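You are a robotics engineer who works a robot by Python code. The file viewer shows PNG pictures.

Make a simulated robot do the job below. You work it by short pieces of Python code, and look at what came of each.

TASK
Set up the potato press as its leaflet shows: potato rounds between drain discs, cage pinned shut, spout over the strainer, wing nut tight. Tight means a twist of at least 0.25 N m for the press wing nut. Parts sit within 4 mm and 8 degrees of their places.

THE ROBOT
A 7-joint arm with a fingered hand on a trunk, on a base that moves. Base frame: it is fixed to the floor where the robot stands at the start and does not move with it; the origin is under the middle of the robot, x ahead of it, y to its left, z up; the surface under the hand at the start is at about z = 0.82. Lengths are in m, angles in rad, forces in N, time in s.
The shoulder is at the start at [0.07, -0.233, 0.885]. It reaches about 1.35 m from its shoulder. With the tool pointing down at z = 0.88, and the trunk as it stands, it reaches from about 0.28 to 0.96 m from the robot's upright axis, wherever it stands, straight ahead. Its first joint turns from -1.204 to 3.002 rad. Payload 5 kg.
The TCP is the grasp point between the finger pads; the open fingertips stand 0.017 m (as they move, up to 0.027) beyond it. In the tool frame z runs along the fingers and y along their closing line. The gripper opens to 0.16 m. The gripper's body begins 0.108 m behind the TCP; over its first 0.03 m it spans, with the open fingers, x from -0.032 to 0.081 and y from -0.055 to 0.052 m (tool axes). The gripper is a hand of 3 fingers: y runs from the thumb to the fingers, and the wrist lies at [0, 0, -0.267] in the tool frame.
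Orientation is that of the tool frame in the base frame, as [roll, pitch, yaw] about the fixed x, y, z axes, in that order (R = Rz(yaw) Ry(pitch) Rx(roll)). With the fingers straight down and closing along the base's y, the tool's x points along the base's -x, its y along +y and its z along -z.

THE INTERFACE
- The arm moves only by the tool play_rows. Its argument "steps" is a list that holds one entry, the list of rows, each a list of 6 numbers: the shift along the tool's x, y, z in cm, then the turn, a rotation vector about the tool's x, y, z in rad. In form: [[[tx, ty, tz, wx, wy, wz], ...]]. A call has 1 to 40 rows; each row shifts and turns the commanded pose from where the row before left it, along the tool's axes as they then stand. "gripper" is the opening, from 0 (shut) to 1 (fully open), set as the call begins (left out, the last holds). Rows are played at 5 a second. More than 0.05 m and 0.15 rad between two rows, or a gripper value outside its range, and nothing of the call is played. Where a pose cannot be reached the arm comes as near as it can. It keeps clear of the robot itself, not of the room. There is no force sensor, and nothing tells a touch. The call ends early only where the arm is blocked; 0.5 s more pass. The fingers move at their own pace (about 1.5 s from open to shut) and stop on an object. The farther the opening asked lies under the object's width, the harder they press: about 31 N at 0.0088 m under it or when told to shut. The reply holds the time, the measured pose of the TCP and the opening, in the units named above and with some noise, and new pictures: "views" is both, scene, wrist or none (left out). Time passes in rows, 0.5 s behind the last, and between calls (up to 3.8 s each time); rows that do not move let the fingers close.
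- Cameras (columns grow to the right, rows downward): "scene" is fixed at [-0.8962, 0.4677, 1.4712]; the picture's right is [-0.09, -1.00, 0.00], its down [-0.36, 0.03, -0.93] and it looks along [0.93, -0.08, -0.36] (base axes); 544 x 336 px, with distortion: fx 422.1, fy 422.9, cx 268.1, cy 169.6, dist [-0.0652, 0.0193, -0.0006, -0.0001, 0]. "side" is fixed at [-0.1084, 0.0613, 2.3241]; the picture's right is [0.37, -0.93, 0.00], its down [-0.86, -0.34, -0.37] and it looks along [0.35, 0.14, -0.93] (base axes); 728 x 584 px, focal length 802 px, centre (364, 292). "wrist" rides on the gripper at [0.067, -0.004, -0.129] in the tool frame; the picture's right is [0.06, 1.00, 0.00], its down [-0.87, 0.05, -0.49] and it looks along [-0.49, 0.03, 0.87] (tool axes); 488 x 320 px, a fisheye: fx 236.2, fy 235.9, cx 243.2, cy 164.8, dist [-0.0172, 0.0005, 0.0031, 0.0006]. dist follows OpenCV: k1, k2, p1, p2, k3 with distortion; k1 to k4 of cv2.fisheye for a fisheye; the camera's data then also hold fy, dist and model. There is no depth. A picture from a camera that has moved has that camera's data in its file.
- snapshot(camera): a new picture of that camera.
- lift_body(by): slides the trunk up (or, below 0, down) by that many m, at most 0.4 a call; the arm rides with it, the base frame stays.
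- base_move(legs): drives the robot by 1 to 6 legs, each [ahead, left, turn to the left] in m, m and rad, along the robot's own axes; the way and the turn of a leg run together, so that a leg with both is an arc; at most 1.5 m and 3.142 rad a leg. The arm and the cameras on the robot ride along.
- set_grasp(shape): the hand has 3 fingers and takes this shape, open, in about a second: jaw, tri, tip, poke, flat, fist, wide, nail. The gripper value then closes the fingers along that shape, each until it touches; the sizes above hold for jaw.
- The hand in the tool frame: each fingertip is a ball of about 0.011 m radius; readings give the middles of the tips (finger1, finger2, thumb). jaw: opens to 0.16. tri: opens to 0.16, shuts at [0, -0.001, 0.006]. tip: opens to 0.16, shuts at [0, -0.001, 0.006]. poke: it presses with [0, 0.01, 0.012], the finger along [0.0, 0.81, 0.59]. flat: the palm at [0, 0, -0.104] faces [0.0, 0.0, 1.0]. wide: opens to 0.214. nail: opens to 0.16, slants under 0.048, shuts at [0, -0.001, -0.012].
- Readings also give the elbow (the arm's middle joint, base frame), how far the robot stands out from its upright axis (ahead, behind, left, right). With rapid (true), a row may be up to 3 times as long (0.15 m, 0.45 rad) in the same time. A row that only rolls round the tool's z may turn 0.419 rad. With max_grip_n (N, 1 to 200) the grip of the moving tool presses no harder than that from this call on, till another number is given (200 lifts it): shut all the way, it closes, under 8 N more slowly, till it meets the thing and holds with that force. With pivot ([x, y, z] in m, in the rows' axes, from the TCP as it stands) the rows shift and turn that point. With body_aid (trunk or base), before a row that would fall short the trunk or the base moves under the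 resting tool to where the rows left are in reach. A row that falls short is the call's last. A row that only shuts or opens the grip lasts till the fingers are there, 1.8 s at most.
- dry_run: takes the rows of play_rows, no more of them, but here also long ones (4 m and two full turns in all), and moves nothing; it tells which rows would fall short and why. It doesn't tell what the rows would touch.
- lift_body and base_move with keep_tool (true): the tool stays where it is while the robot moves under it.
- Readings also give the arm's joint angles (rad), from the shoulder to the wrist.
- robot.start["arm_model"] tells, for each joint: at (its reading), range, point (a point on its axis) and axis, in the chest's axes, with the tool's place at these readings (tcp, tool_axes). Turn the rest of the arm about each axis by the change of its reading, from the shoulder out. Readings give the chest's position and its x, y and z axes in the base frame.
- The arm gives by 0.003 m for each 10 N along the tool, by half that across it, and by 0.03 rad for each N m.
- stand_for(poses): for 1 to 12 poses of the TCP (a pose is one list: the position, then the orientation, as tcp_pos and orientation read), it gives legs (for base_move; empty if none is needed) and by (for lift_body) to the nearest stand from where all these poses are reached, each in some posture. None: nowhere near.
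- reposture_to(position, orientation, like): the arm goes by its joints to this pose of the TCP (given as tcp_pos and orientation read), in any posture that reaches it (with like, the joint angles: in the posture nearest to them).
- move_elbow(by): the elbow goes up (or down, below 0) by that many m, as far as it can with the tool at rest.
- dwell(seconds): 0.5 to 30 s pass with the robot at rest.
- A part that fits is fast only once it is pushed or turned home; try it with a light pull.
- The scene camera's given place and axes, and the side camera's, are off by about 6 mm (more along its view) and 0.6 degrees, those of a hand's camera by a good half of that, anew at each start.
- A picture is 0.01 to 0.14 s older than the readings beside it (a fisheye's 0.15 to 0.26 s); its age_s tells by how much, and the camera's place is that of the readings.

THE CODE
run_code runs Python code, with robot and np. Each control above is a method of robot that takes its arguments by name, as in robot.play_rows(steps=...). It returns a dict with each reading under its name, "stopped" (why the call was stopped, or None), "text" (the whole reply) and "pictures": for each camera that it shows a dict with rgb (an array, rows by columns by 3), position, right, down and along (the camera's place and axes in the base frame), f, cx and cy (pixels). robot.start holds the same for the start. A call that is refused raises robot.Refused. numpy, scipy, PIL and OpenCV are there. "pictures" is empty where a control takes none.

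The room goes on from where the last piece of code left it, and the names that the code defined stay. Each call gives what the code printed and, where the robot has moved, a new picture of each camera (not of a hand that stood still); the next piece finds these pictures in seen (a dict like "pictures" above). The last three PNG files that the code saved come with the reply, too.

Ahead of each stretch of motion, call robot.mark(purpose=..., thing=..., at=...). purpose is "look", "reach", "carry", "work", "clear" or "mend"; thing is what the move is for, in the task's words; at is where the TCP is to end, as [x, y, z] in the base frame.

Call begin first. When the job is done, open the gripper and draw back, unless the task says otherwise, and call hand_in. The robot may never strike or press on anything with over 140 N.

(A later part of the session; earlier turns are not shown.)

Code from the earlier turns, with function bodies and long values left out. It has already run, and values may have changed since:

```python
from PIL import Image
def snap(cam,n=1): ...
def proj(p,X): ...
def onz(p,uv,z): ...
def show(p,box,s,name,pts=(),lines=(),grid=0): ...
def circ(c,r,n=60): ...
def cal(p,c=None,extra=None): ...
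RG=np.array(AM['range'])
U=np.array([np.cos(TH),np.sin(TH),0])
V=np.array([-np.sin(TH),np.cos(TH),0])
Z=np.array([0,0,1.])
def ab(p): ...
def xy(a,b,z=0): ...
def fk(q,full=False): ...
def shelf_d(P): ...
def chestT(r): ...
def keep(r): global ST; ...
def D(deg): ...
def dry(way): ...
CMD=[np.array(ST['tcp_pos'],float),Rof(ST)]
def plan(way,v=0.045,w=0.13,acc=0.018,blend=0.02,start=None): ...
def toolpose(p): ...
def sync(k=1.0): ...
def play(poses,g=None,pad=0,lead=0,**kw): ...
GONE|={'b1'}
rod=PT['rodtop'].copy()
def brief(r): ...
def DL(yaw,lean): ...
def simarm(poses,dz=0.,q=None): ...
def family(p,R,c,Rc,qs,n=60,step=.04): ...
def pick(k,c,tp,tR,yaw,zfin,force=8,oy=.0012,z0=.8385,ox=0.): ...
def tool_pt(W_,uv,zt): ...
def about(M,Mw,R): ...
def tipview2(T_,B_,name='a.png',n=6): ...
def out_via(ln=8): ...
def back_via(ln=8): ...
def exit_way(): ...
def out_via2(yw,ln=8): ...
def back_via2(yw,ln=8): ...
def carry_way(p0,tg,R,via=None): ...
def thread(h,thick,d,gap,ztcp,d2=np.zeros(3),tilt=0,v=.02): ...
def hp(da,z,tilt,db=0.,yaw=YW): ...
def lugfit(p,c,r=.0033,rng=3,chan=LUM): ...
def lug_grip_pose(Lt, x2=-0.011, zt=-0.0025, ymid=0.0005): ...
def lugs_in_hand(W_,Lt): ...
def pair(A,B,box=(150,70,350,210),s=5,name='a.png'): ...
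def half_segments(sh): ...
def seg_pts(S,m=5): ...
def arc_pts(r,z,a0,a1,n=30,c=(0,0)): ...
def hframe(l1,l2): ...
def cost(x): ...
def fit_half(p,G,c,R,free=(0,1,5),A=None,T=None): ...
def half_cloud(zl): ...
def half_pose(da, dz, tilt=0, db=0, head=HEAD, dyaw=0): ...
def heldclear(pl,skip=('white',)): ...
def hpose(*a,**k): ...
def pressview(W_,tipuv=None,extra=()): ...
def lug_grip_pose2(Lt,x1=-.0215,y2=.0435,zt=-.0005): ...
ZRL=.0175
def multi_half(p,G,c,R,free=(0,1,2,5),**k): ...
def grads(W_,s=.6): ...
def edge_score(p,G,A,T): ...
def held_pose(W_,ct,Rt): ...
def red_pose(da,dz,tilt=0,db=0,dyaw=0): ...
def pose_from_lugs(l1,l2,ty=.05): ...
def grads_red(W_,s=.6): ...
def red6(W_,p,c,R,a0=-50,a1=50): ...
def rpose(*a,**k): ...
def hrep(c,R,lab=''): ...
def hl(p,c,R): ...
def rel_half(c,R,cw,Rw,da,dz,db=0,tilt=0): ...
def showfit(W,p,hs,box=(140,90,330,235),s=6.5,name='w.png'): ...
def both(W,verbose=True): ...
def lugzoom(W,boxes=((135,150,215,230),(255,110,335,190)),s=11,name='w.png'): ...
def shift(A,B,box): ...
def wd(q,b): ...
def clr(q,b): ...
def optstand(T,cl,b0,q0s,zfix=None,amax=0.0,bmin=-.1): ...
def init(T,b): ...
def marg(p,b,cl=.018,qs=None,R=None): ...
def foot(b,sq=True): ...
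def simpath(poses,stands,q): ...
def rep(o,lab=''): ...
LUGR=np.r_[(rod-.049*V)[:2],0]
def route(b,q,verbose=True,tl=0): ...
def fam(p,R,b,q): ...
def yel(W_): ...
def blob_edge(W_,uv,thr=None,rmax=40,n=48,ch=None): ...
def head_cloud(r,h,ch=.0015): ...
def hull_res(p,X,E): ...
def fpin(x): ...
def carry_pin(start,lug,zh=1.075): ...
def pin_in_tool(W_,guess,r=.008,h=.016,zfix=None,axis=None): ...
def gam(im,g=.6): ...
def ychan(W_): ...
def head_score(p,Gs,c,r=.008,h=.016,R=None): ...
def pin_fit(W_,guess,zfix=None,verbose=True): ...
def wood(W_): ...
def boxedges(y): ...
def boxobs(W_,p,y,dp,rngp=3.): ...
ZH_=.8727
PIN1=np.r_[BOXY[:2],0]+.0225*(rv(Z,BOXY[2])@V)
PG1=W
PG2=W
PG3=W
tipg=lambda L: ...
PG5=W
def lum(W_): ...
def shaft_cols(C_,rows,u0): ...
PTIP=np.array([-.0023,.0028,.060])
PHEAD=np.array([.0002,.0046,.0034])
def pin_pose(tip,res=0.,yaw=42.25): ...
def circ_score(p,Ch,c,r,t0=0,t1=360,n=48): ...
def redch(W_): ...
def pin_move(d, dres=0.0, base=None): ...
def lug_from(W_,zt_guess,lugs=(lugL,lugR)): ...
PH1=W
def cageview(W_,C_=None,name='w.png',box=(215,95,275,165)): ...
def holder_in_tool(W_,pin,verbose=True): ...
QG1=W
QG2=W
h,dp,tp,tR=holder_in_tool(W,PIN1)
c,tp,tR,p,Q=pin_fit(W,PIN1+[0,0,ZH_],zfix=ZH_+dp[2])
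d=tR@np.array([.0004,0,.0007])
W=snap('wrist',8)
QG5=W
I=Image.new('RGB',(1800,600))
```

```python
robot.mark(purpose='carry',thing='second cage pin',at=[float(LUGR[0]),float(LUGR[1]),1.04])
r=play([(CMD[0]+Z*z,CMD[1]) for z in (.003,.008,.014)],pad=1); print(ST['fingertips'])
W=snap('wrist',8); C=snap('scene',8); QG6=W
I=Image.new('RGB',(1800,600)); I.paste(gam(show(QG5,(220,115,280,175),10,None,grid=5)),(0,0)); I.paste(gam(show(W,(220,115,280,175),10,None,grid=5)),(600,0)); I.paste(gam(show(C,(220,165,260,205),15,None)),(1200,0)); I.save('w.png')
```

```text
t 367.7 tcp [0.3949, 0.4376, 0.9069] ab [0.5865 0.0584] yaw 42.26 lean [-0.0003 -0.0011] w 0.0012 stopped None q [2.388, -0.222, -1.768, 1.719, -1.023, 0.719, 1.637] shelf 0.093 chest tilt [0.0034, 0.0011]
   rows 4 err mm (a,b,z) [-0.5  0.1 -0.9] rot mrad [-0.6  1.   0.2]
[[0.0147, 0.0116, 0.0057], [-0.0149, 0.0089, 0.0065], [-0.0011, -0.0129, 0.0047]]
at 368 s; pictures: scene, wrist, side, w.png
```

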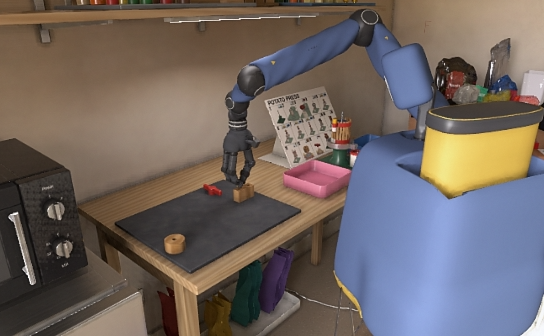

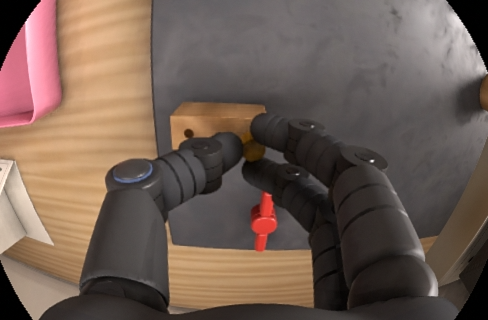

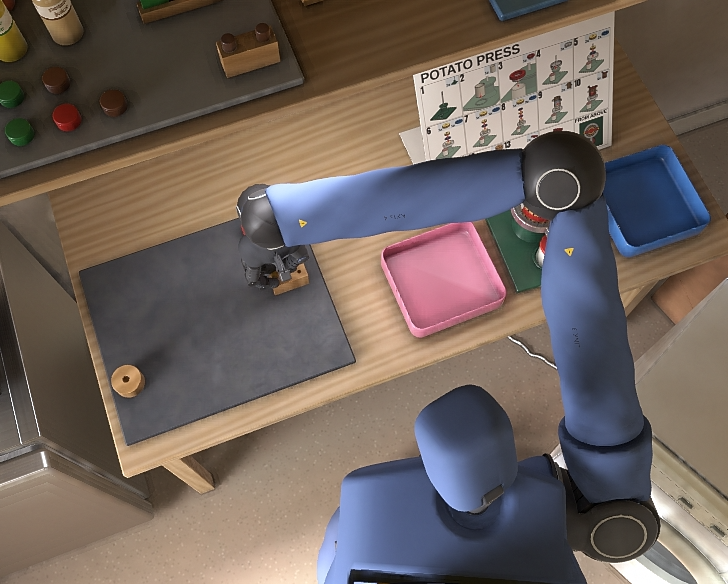

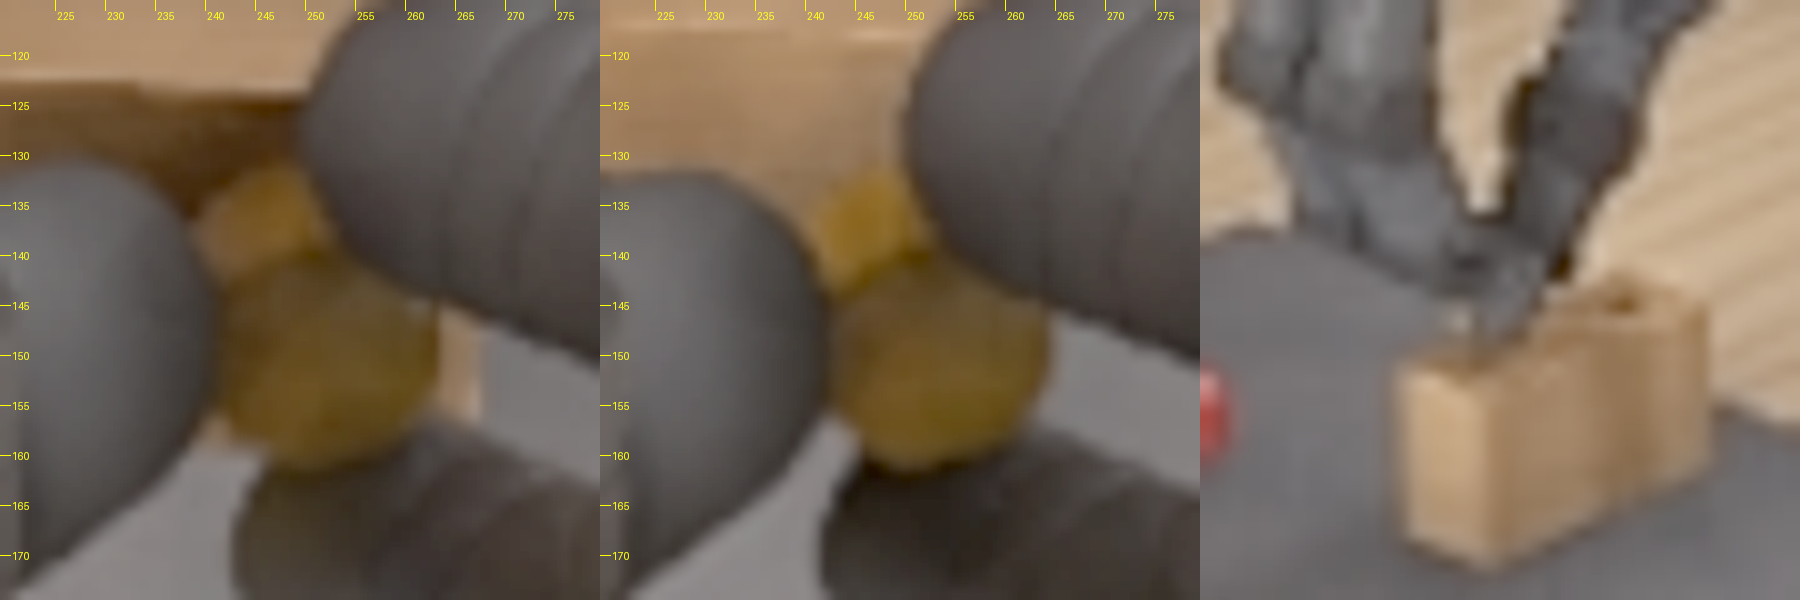

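```python
r=play([(CMD[0]+Z*z,CMD[1]) for z in (.007,.015,.023,.031,.039,.045)],pad=2); print(ST['fingertips'])
W=snap('wrist',12); C=snap('scene',16); QG7=W; CQ7=C
p=cal(W); tp,tR=toolpose(p); pcs=cal(C); uv=proj(pcs,tp+tR@[0,.004,.04])[0].astype(int)
I=Image.new('RGB',(1900,900)); I.paste(gam(show(W,(234,110,270,164),16,None,grid=5)),(0,0)); I.paste(gam(show(PG5,(234,110,270,164),16,None,grid=5)),(600,0)); I.paste(show(C,(uv[0]-16,uv[1]-16,uv[0]+16,uv[1]+20),20,None,pts=proj(pcs,[tp+tR@PTIP,tp+tR@PHEAD])),(1200,0)); I.save('w.png')
print(lum(W)[110:136,240:254].round(0).astype(int))
```

```text
t 369.4 tcp [0.3955, 0.4372, 0.9516] ab [0.5867 0.0577] yaw 42.15 lean [-0.0003 -0.0011] w 0.0011 stopped None q [2.442, -0.211, -1.754, 1.681, -1.044, 0.792, 1.6] shelf 0.074 chest tilt [0.0033, 0.001]
   rows 8 err mm (a,b,z) [-0.4 -0.6 -1.2] rot mrad [-0.6  1.  -1.8]
[[0.0147, 0.0116, 0.0057], [-0.0149, 0.0089, 0.0065], [0.0007, -0.0121, 0.005]]
[[143 142 142 141 141 141 139 139 140 139 139 138 138 137]
 [142 141 142 142 143 142 141 142 142 142 140 139 137 137]
 [141 142 143 144 144 140 133 129 133 138 141 139 136 135]
 [138 139 141 143 137 119  93  76  93 117 134 139 136 135]
 [135 137 138 130  99  71  57  52  60  72  93 125 131 134]
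 [132 134 133 109  76  54  48  47  50  54  70 106 126 134]
 [128 130 128  90  64  53  49  48  50  50  60  89 121 127]
 [123 125 124  86  62  52  48  46  47  48  55  82 115 109]
 [120 123 124 105  71  49  45  43  43  44  57  92 107  81]
 [117 119 120 112  75  49  44  41  41  50  73 107  88  63]
 [116 116 117 117  99  80  68  62  69  82  97 106  71  51]
 [115 115 116 120 120 112  99  92 102 116 117  92  57  46]
 [115 115 116 117 119 121 121 116 124 131 119  70  48  46]
 [114 114 115 108 103 107 116 121 124 126 110  49  41  47]
 [114 113 110  98  93  97 110 124 129 124 101  45  42  47]
 [115 112 104  92  89  93 102 120 131 116  81  41  41  46]
 [117 111 101  92  90  90  95 113 128 105  62  37  40  44]
 [119 113 102  93  91  91  93 106 120 101  62  37  38  41]
 [121 116 107  95  92  91  92  99 110  94  59  36  37  40]
 [123 119 113  99  94  91  90  93 103  87  55  34  35  38]
 [109 107 104  97  94  91  88  90  97  82  52  32  33  35]
 [ 83  83  84  90  93  92  89  89  93  78  52  31  30  32]
 [ 76  77  80  89  93  92  88  83  84  78  60  30  26  28]
 [ 76  77  79  86  85  83  80  79  81  79  65  30  23  25]
 [ 77  77  78  80  78  75  74  74  78  76  63  35  24  23]
 [ 79  77  75  73  72  72  70  71  73  69  58  45  28  21]]
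at 369 s; pictures: scene, wrist, side, w.png
```

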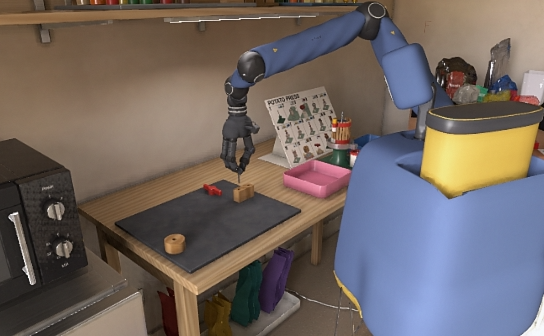

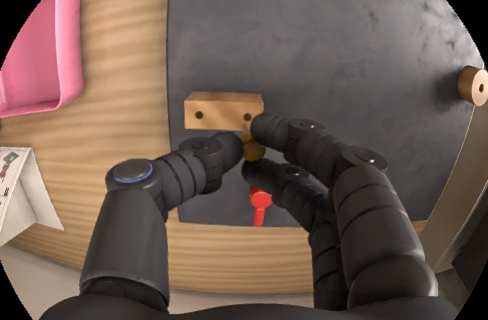

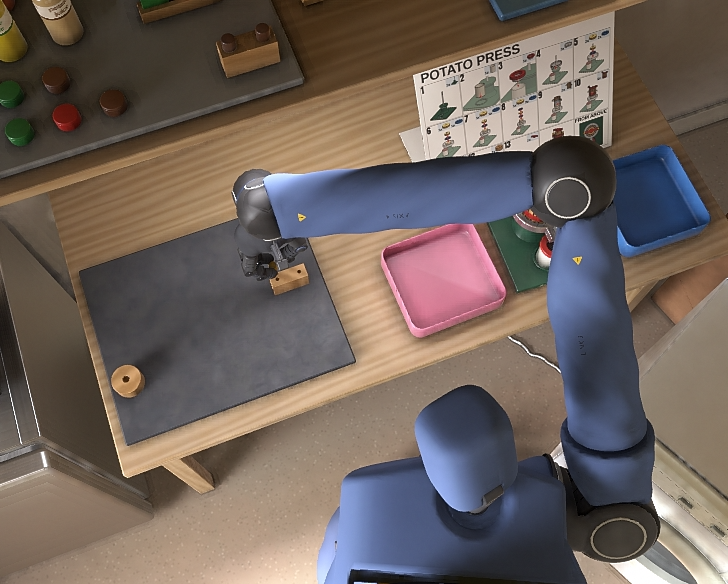

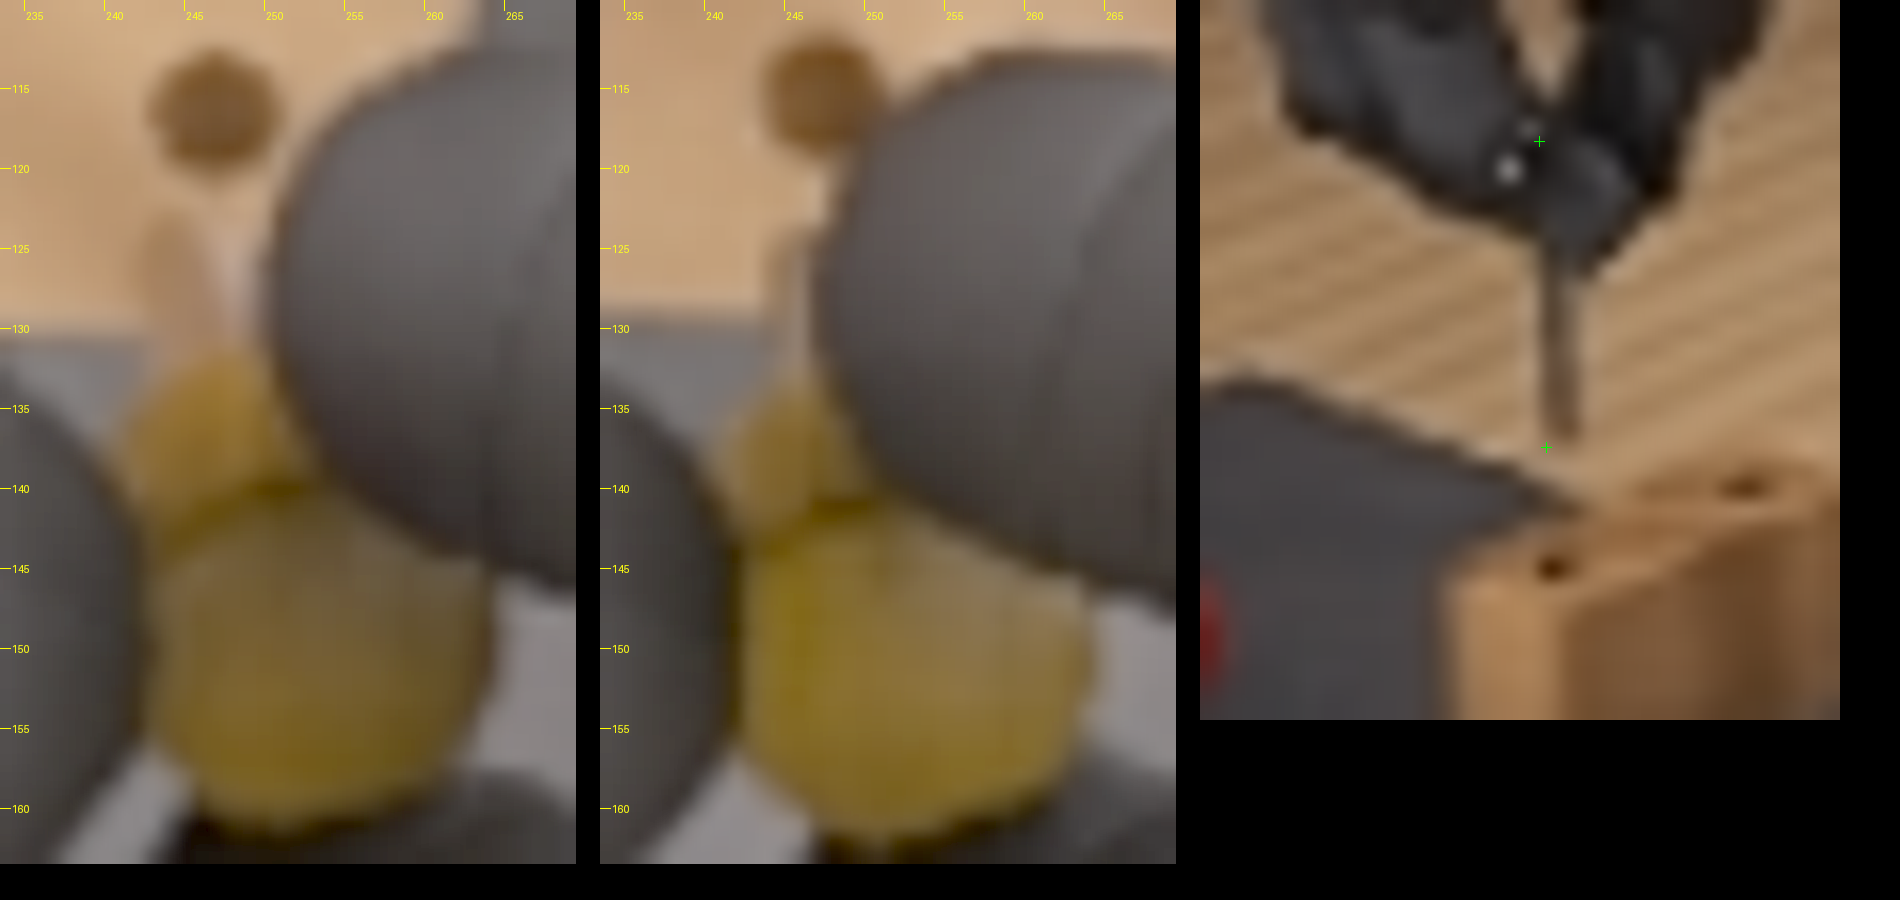

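```python
PTIP=np.array([-.00125,.0013,.060]); PHEAD=np.array([.0008,.0046,.0034]); GONE.add('pin1')
lugR2=np.r_[xy(.5345,-.5195,0)[:2],1.0135]
pre=pin_pose(lugR2+.005*V+.007*Z,res=2.)
sync(.5)
mid=(pre[0]-.04*U+.002*V+.001*Z,pre[1])
way=[(xy(.53,-.10,.985),D(42)),(xy(.485,-.28,1.06),D(42)),(xy(.472,-.43,1.082),D(42)),(xy(.477,-.50,1.082),pre[1]),mid]
pl=plan(way,blend=.012)
pl2=plan([pre],start=mid,v=.025,acc=.012)
o=simarm(pl+pl2); print(np.round([x[0] for x in o],3)); print([round(float(shelf_d(x[2][4])[0]-.069),3) for x in o[-6:]]); print(np.round([np.minimum(x[1]-RG[:,0],RG[:,1]-x[1])[:6].min() for x in o],2),o[-1][1].round(2))
for p_,R_ in (pl+pl2)[-9:]:
    t=p_+R_@PTIP; print(ab(t),round(t[2],4),round(np.linalg.norm((t-rod)[:2]),4))
print(dry(pl+pl2))
for dz,res in ((.002,1.5),(-.008,1.0),(-.017,.5),(-.033,.5)):
    o2=simarm([pin_pose(lugR2+dz*Z,res)],q=o[-1][1]); print(dz,res,round(o2[0][0],3),round(float(shelf_d(o2[0][2][4])[0]-.069),3),o2[0][1].round(2))
```

```text
[0.073 0.074 0.076 0.078 0.08  0.079 0.08  0.071 0.063 0.059 0.057 0.056 0.054 0.052 0.046 0.039 0.032 0.021 0.012]
[0.079, 0.066, 0.053, 0.043, 0.023, 0.012]
[0.22 0.28 0.36 0.41 0.4  0.38 0.36 0.33 0.3  0.27 0.24 0.2  0.17 0.15 0.13 0.13 0.13 0.14 0.14] [ 2.65  0.51 -2.25  1.78 -1.33  0.91  0.64]
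[ 0.4807 -0.3427] 1.0094 0.1405
[ 0.4771 -0.3848] 1.0156 0.1051
[ 0.474  -0.4271] 1.0212 0.0766
[ 0.4762 -0.4677] 1.0221 0.0602
[ 0.4839 -0.4991] 1.0219 0.059
[ 0.4945 -0.5125] 1.0215 0.0583
[ 0.5045 -0.513 ] 1.0212 0.052
[ 0.5245 -0.514 ] 1.0207 0.0438
[ 0.5345 -0.5145] 1.0205 0.0428
every row is in reach
0.002 1.5 0.009 0.009 [ 2.64  0.51 -2.26  1.78 -1.33  0.91  0.63]
-0.008 1.0 0.01 0.01 [ 2.63  0.51 -2.26  1.79 -1.32  0.9   0.63]
-0.017 0.5 0.01 0.01 [ 2.62  0.51 -2.26  1.79 -1.32  0.9   0.64]
-0.033 0.5 0.019 0.019 [ 2.6   0.53 -2.25  1.81 -1.3   0.87  0.67]
at 369 s; pictures: scene, wrist, side
```

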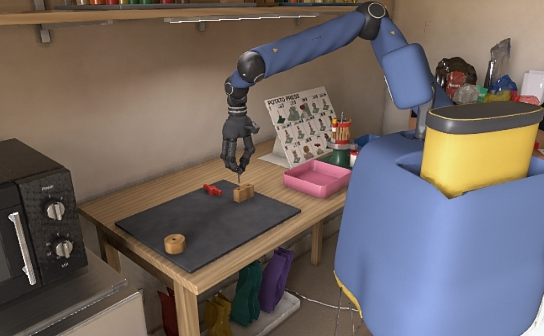

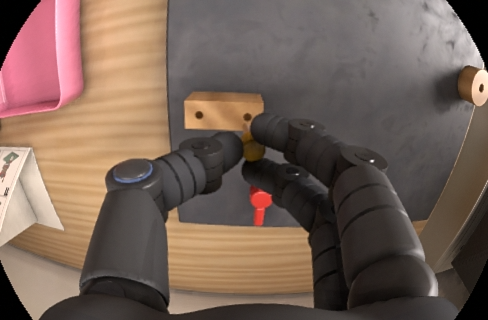

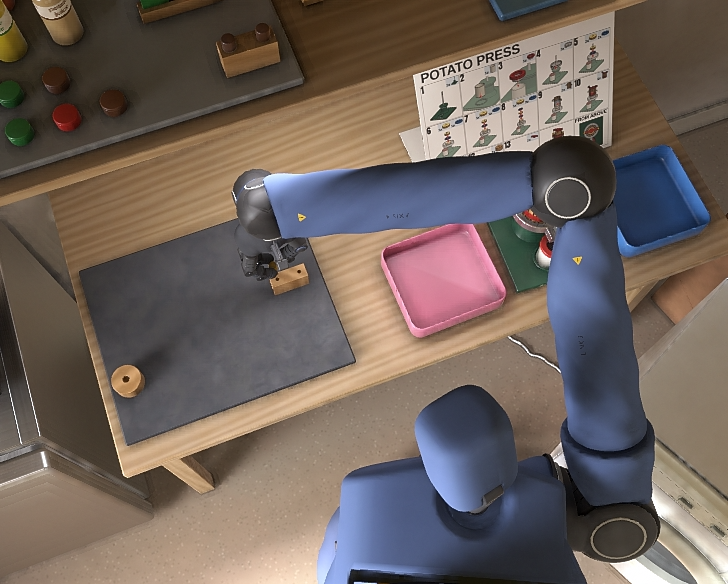

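```python
r=play(pl)
q=np.array(ST['joint angles']); c_,Rc_=chestT(ST); p0_,R0_=fk(q)
F=family(c_+Rc_@p0_,Rc_@R0_,c_,Rc_,q); print('elbow',ST['elbow'])
for i,cl,qq,Wd in F[::2]:
    o=simarm(pl2+[pin_pose(lugR2+.002*Z,1.5),pin_pose(lugR2-.017*Z,.5)],q=qq); print(i,'elbow z',Wd[3][2].round(3),[round(float(shelf_d(x[2][4])[0]-.069),3) for x in o[-3:]],round(min(x[0] for x in o),3),o[-3][1].round(2))
```

```text
t 373.1 tcp [0.7141, -0.054, 1.0792] ab [ 0.4923 -0.5201] yaw 42.09 lean [-0.0465  0.0396] w 0.0012 stopped None q [2.7, 0.56, -2.25, 1.869, -1.332, 0.915, 0.668] shelf 0.04 chest tilt [0.0043, -0.0022]
   rows 16 err mm (a,b,z) [-1.  -2.8 -2.1] rot mrad [ 2.4  6.8 -3.9]
elbow [0.4832, -0.443, 1.4361]
-16 elbow z 1.492 [0.027, 0.025, 0.026] 0.017 [ 2.81  0.37 -2.54  1.82 -0.95  1.03  0.78]
-14 elbow z 1.485 [0.025, 0.022, 0.024] 0.017 [ 2.79  0.39 -2.5   1.82 -1.01  1.02  0.75]
-12 elbow z 1.477 [0.023, 0.02, 0.021] 0.017 [ 2.77  0.41 -2.47  1.81 -1.06  1.    0.73]
-10 elbow z 1.469 [0.021, 0.018, 0.019] 0.017 [ 2.75  0.43 -2.42  1.81 -1.12  0.99  0.71]
-8 elbow z 1.46 [0.019, 0.016, 0.017] 0.016 [ 2.73  0.45 -2.38  1.8  -1.17  0.97  0.69]
-6 elbow z 1.451 [0.017, 0.014, 0.015] 0.014 [ 2.71  0.47 -2.34  1.79 -1.22  0.95  0.67]
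-4 elbow z 1.441 [0.015, 0.012, 0.013] 0.012 [ 2.68  0.49 -2.3   1.79 -1.28  0.93  0.66]
-2 elbow z 1.432 [0.013, 0.01, 0.011] 0.01 [ 2.65  0.5  -2.25  1.78 -1.33  0.92  0.64]
0 elbow z 1.421 [0.011, 0.008, 0.009] 0.008 [ 2.63  0.52 -2.2   1.78 -1.37  0.89  0.63]
1 elbow z 1.416 [0.01, 0.007, 0.008] 0.007 [ 2.61  0.53 -2.18  1.77 -1.4   0.88  0.62]
3 elbow z 1.406 [0.008, 0.005, 0.006] 0.005 [ 2.58  0.54 -2.13  1.77 -1.45  0.86  0.61]
at 373 s; pictures: scene, wrist, side
```

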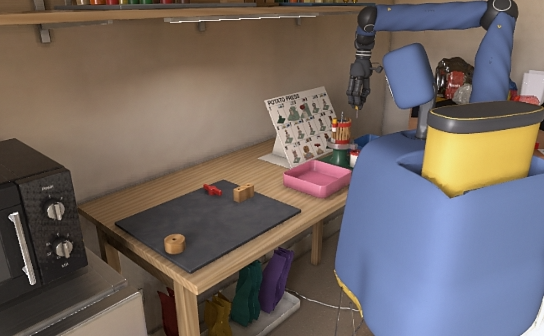

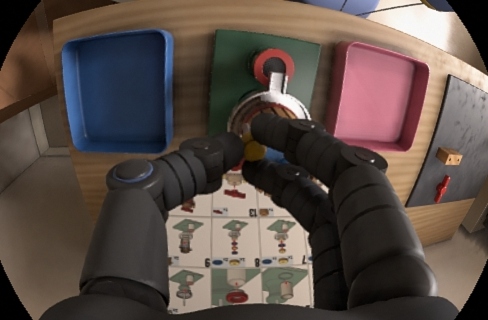

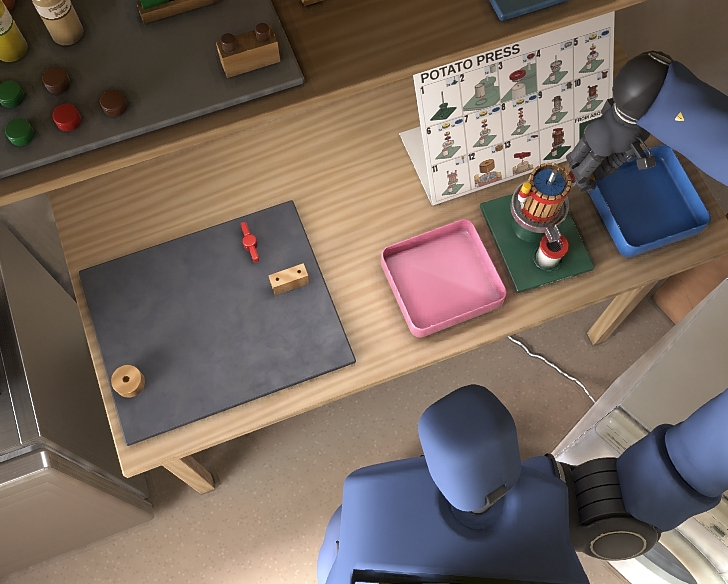

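```python
r=keep(robot.move_elbow(by=.042)); brief(r); print(r['elbow'])
sync(.7)
pl2=plan([(pre[0]+Z*.001,pre[1])],v=.025,acc=.012); o=simarm(pl2); print(np.round([x[0] for x in o],3),[round(float(shelf_d(x[2][4])[0]-.069),3) for x in o])
if min(x[0] for x in o)>.012: r=play(pl2,pad=2)
W=snap('wrist',10); C=snap('scene',8); p=cal(W); tp,tR=toolpose(p); QH0=W
I=Image.new('RGB',(1800,900)); I.paste(gam(show(W,(222,100,272,150),18,None,pts=proj(p,[lugR2,tp+tR@PTIP]),grid=5)),(0,0)); I.paste(gam(show(W,(220,60,380,220),5.6,None)),(900,0)); I.save('w.png')
```

```text
t 374.0 tcp [0.7133, -0.0527, 1.0807] ab [ 0.4926 -0.5186] yaw 42.15 lean [-0.0451  0.0395] w 0.0012 stopped None q [2.819, 0.475, -2.45, 1.894, -1.094, 0.988, 0.742] shelf 0.04 chest tilt [0.0037, -0.002]
[0.4312, -0.42, 1.4759]
[0.033 0.021 0.016] [0.051, 0.031, 0.022]
t 375.7 tcp [0.7432, -0.0252, 1.0814] ab [ 0.5332 -0.5184] yaw 42.2 lean [-0.0331  0.041 ] w 0.0012 stopped None q [2.712, 0.469, -2.342, 1.803, -1.213, 0.948, 0.686] shelf 0.016 chest tilt [0.0043, -0.0021]
   rows 5 err mm (a,b,z) [-0.1  0.9  0.1] rot mrad [-5.6 -4.2 -1.9]
at 376 s; pictures: scene, wrist, side, w.png
```

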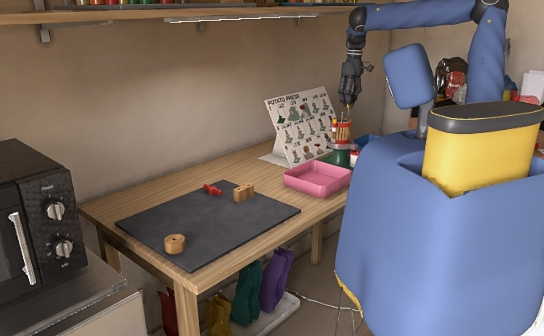

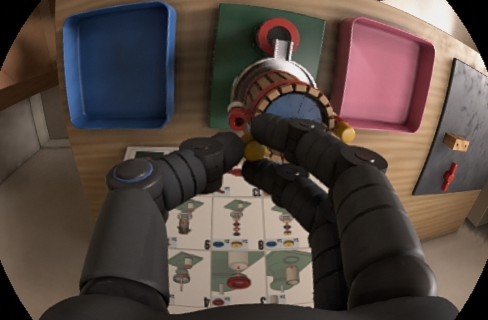

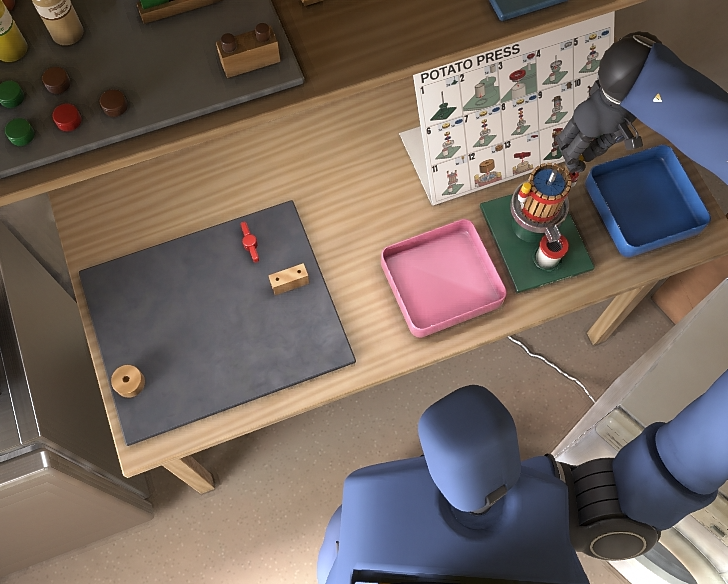

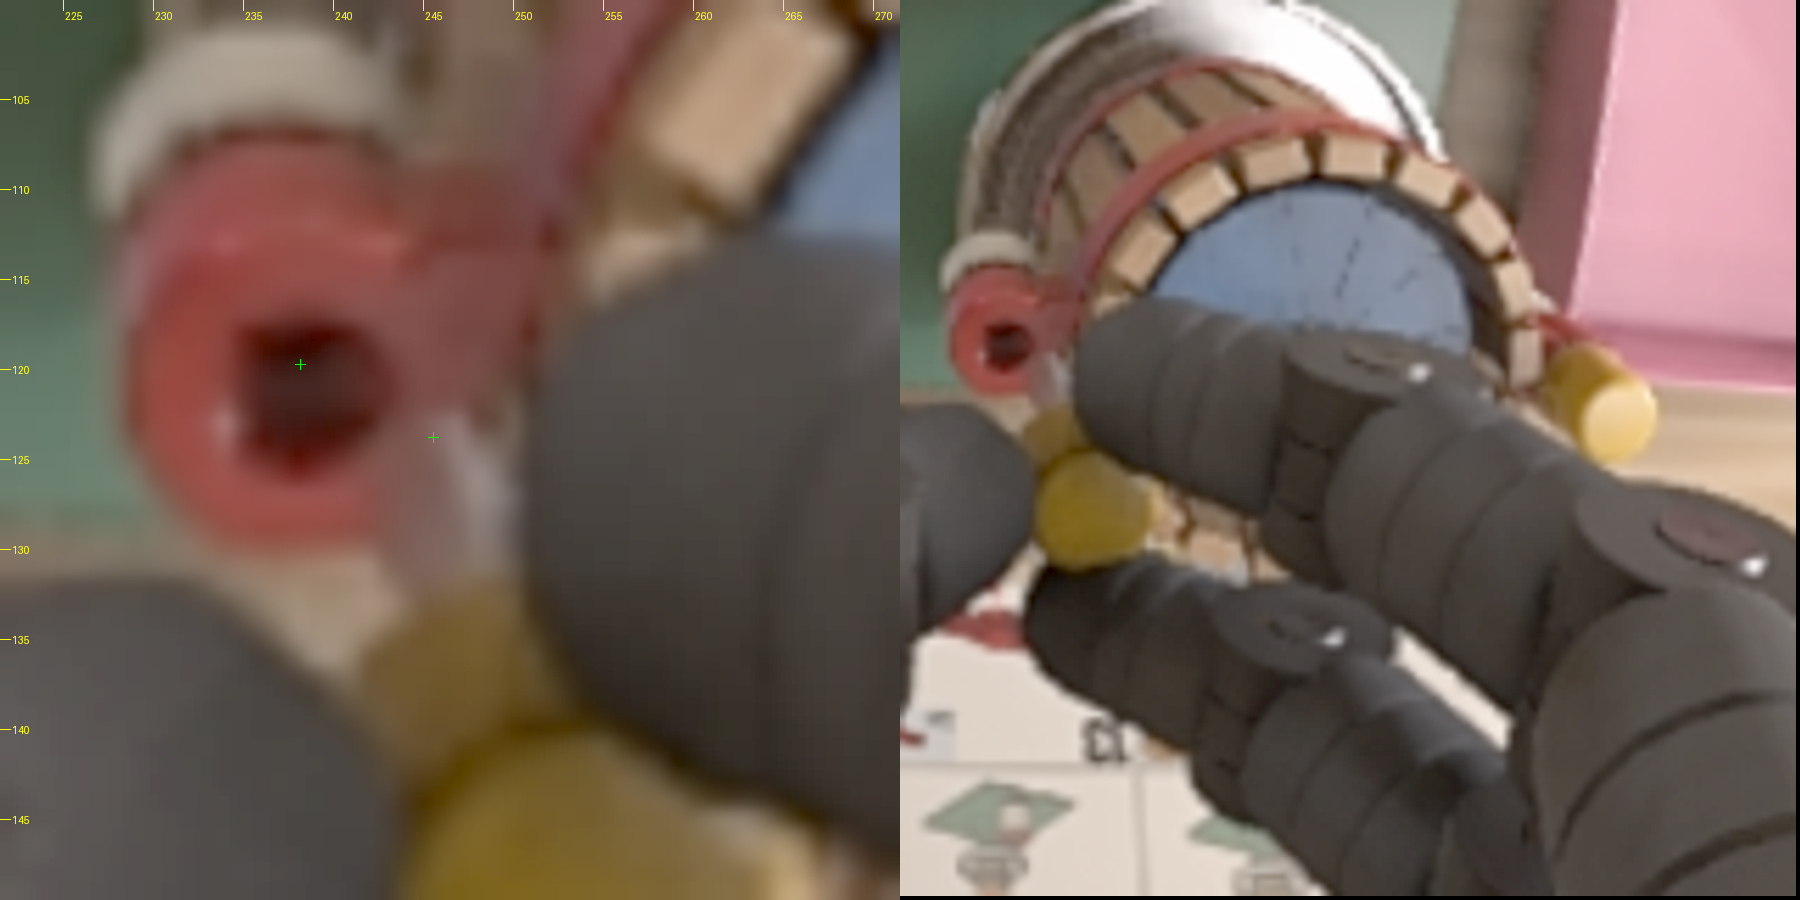

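```python
p_,c_,R_=lug_from(W,0)
zl=(c_[2]+ZRL+1.0137)/2
hole=np.ravel(onz(p,np.array([238.3,121.2]),zl)); tip=tp+tR@PTIP
print(zl,ab(hole),'hole-tip',(1000*np.r_[ab(hole-tip),(hole-tip)[2]]).round(1))
wb=proj(p,circ(hole-Z*.0345,.0088)); print('white bottom predicted: left',wb[:,0].min().round(1),'top',wb[:,1].min().round(1)); rb=proj(p,circ(hole,.0088)); print('red top left',rb[:,0].min().round(1),'bottom',rb[:,1].max().round(1))
d=hole-tip+Z*.0025
pl=[pin_move(d*[.8,.8,.4],-.2),pin_move(d,-.4)]
o=simarm(pl); print([round(x[0],3) for x in o],[round(float(shelf_d(x[2][4])[0]-.069),3) for x in o])
r=play(pl,pad=2)
W=snap('wrist',10); p=cal(W); tp,tR=toolpose(p); QH1=W
I=Image.new('RGB',(1800,900)); I.paste(gam(show(W,(222,100,272,150),18,None,pts=proj(p,[tp+tR@PTIP,tp+tR@PTIP-Z*.0025]),grid=5)),(0,0)); I.paste(gam(show(QH0,(222,100,272,150),18,None,lines=[wb,rb],grid=5)),(900,0)); I.save('w.png')
```

```text
red centre-rod mm [-1.3  1.6  4.8] head 42.03 axis ab [0. 0.]
1.0154918921313731 [ 0.5352 -0.5195] hole-tip [ 0.4 -5.8 -7.2]
white bottom predicted: left 228.1 top 101.6
red top left 228.2 bottom 130.6
[np.float64(0.015), np.float64(0.014)] [0.015, 0.014]
t 376.6 tcp [0.7479, -0.0282, 1.078] ab [ 0.5346 -0.5237] yaw 42.26 lean [-0.0458  0.0429] w 0.0012 stopped None q [2.704, 0.473, -2.351, 1.794, -1.215, 0.951, 0.672] shelf 0.015 chest tilt [0.0044, -0.0021]
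   rows 4 err mm (a,b,z) [0.5 1.4 1.4] rot mrad [ 4.4 -3.2 -0.9]
at 377 s; pictures: scene, wrist, side, w.png
```

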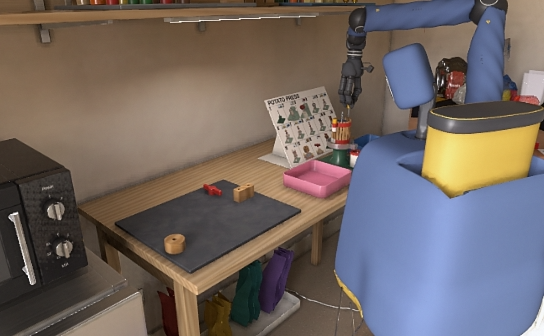

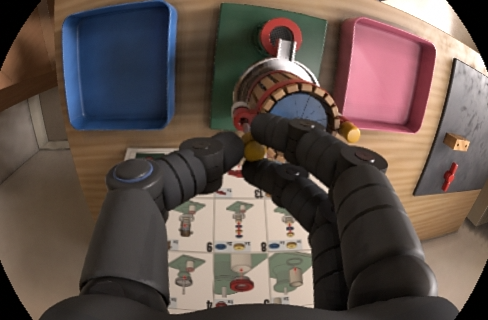

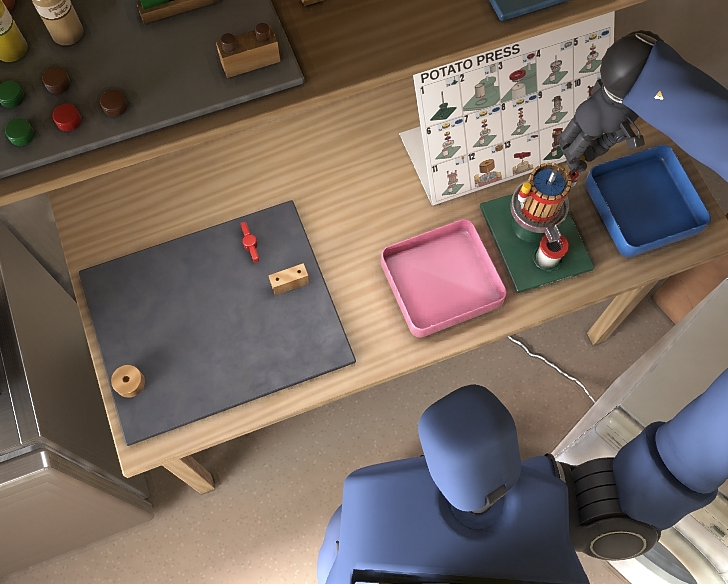

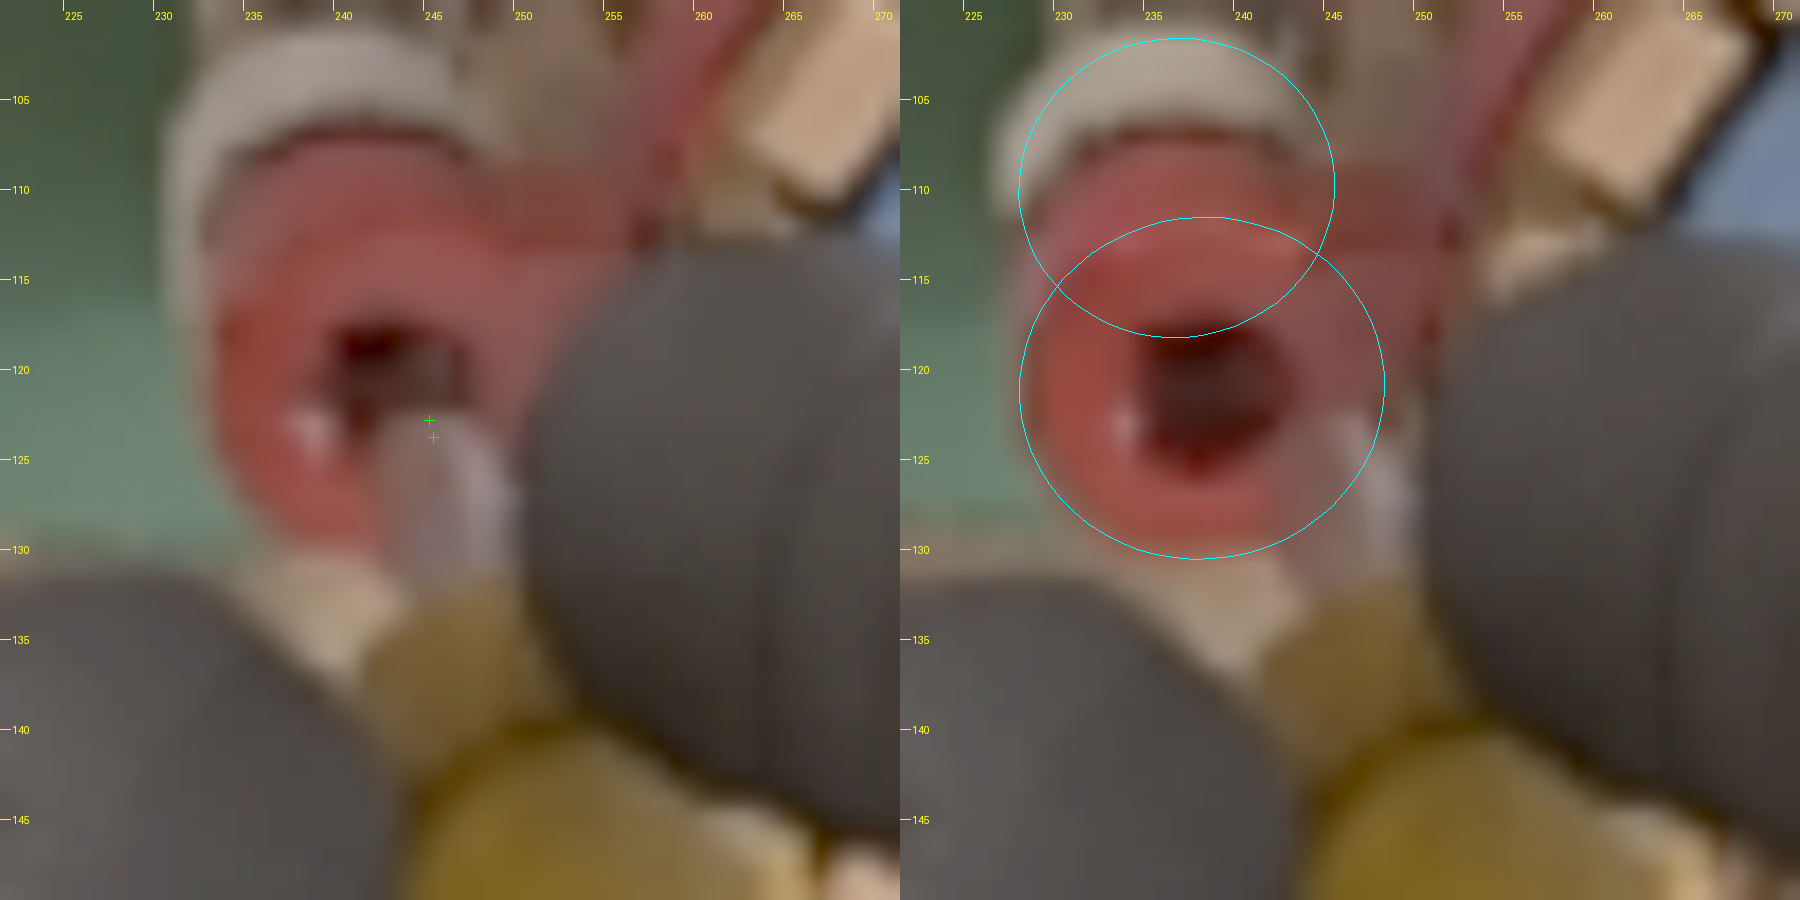

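```python
hole=np.ravel(onz(p,np.array([243.2,121.4]),1.0148)); tip=tp+tR@PTIP
print(ab(hole),'hole-tip',(1000*np.r_[ab(hole-tip),(hole-tip)[2]]).round(1))
d=hole-tip; d[2]+=.002
r=play([pin_move(d)],pad=2)
W=snap('wrist',10); p=cal(W); tp,tR=toolpose(p); QH2=W
I=Image.new('RGB',(1800,900)); I.paste(gam(show(W,(222,100,272,150),18,None,pts=proj(p,[tp+tR@PTIP,tp+tR@PTIP-Z*.0025]),grid=5)),(0,0)); I.paste(gam(show(PH1,(222,100,272,150),18,None,grid=5)),(900,0)); I.save('w.png')
```

```text
[ 0.5337 -0.5204] hole-tip [-1.2 -1.9 -2.5]
t 377.3 tcp [0.7477, -0.0311, 1.0763] ab [ 0.5326 -0.5257] yaw 42.26 lean [-0.0458  0.0429] w 0.0012 stopped None q [2.705, 0.475, -2.354, 1.794, -1.216, 0.949, 0.667] shelf 0.018 chest tilt [0.0044, -0.0022]
   rows 3 err mm (a,b,z) [-0.4  1.3  0.1] rot mrad [ 4.4 -3.2 -0.9]
at 377 s; pictures: scene, wrist, side, w.png
```

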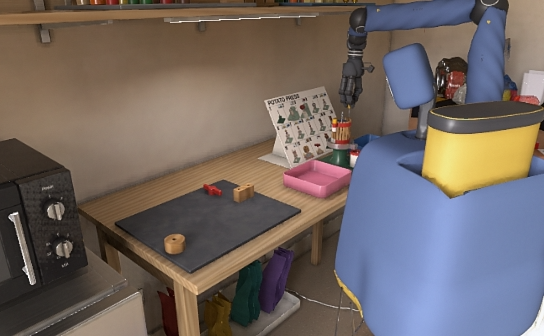

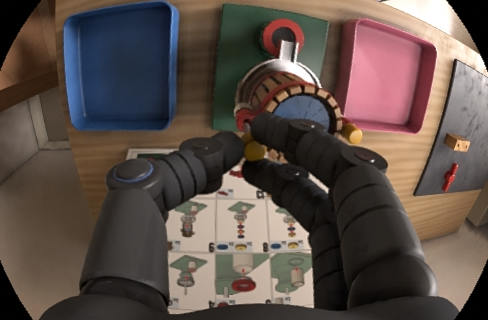

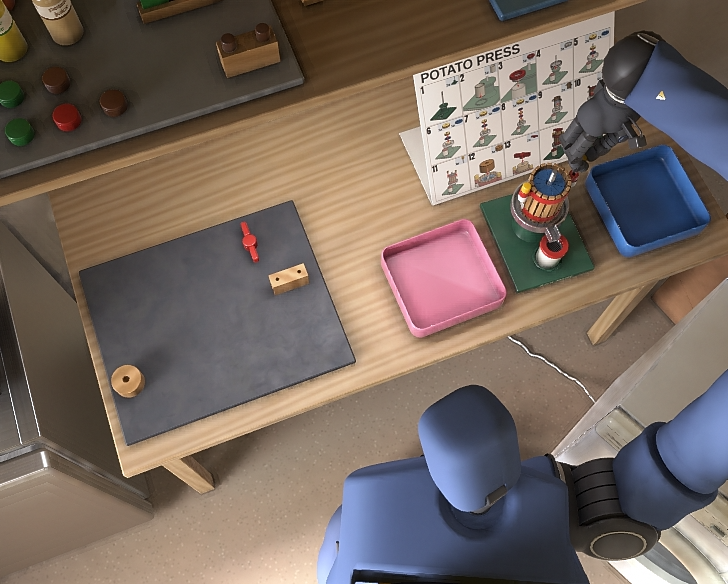

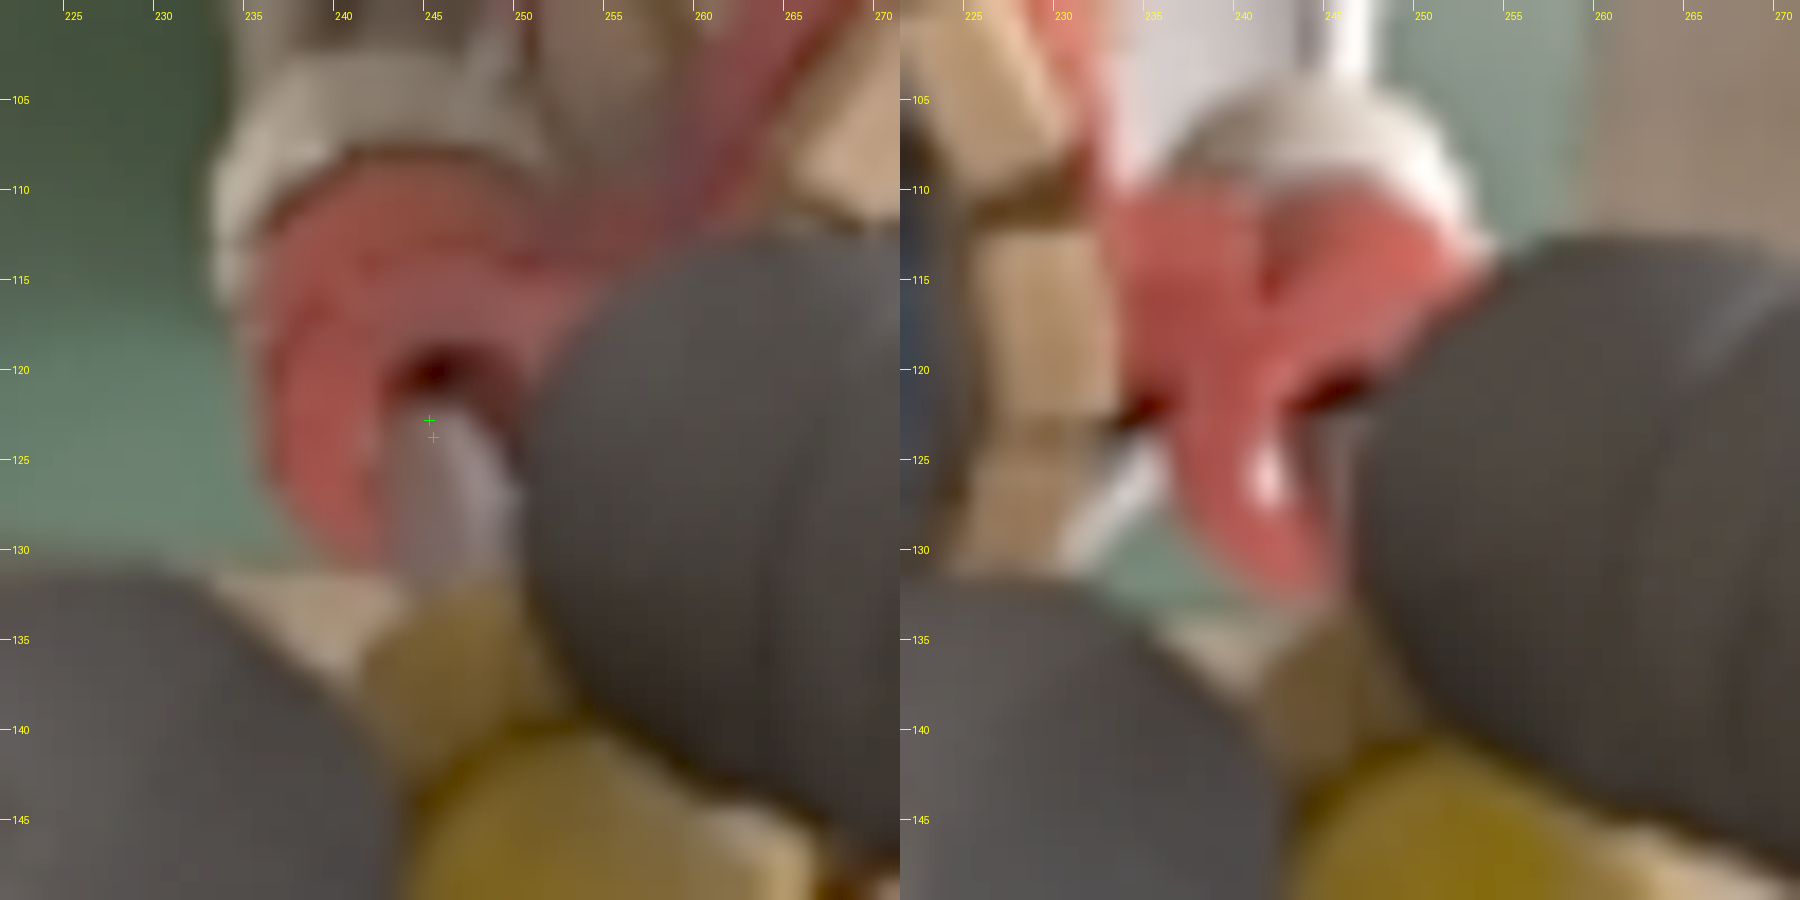

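```python
robot.mark(purpose='work',thing='second cage pin',at=[float(v) for v in CMD[0]-Z*.033])
pl=[pin_move(-Z*z+V*db+U*da,dr) for z,da,db,dr in ((.003,0,.0002,0),(.007,0,0,-.2),(.011,-.0002,-.0005,-.4),(.015,-.0004,-.0010,-.6))]
o=simarm(pl); print([round(x[0],3) for x in o])
r=play(pl,pad=2)
W=snap('wrist',10); C=snap('scene',8); p=cal(W); tp,tR=toolpose(p); QH3=W
def view2(W,C):
    uv=proj(cal(C),np.r_[rod[:2],1.0])[0].astype(int)
    I=Image.new('RGB',(1700,900)); I.paste(gam(show(W,(222,100,272,165),13.8,None,grid=5)),(0,0)); I.paste(show(C,(uv[0]-22,uv[1]-22,uv[0]+23,uv[1]+23),20,None),(800,0)); I.save('w.png')
view2(W,C)
```

```text
[np.float64(0.016), np.float64(0.016), np.float64(0.016), np.float64(0.017)]
t 378.6 tcp [0.7491, -0.0307, 1.0623] ab [ 0.5339 -0.5264] yaw 42.32 lean [-0.0461  0.0358] w 0.0012 stopped None q [2.688, 0.48, -2.347, 1.81, -1.21, 0.929, 0.682] shelf 0.019 chest tilt [0.0045, -0.0021]
   rows 6 err mm (a,b,z) [0.7 1.6 1.1] rot mrad [-0.6 -8.7  0.1]
at 379 s; pictures: scene, wrist, side, w.png
```

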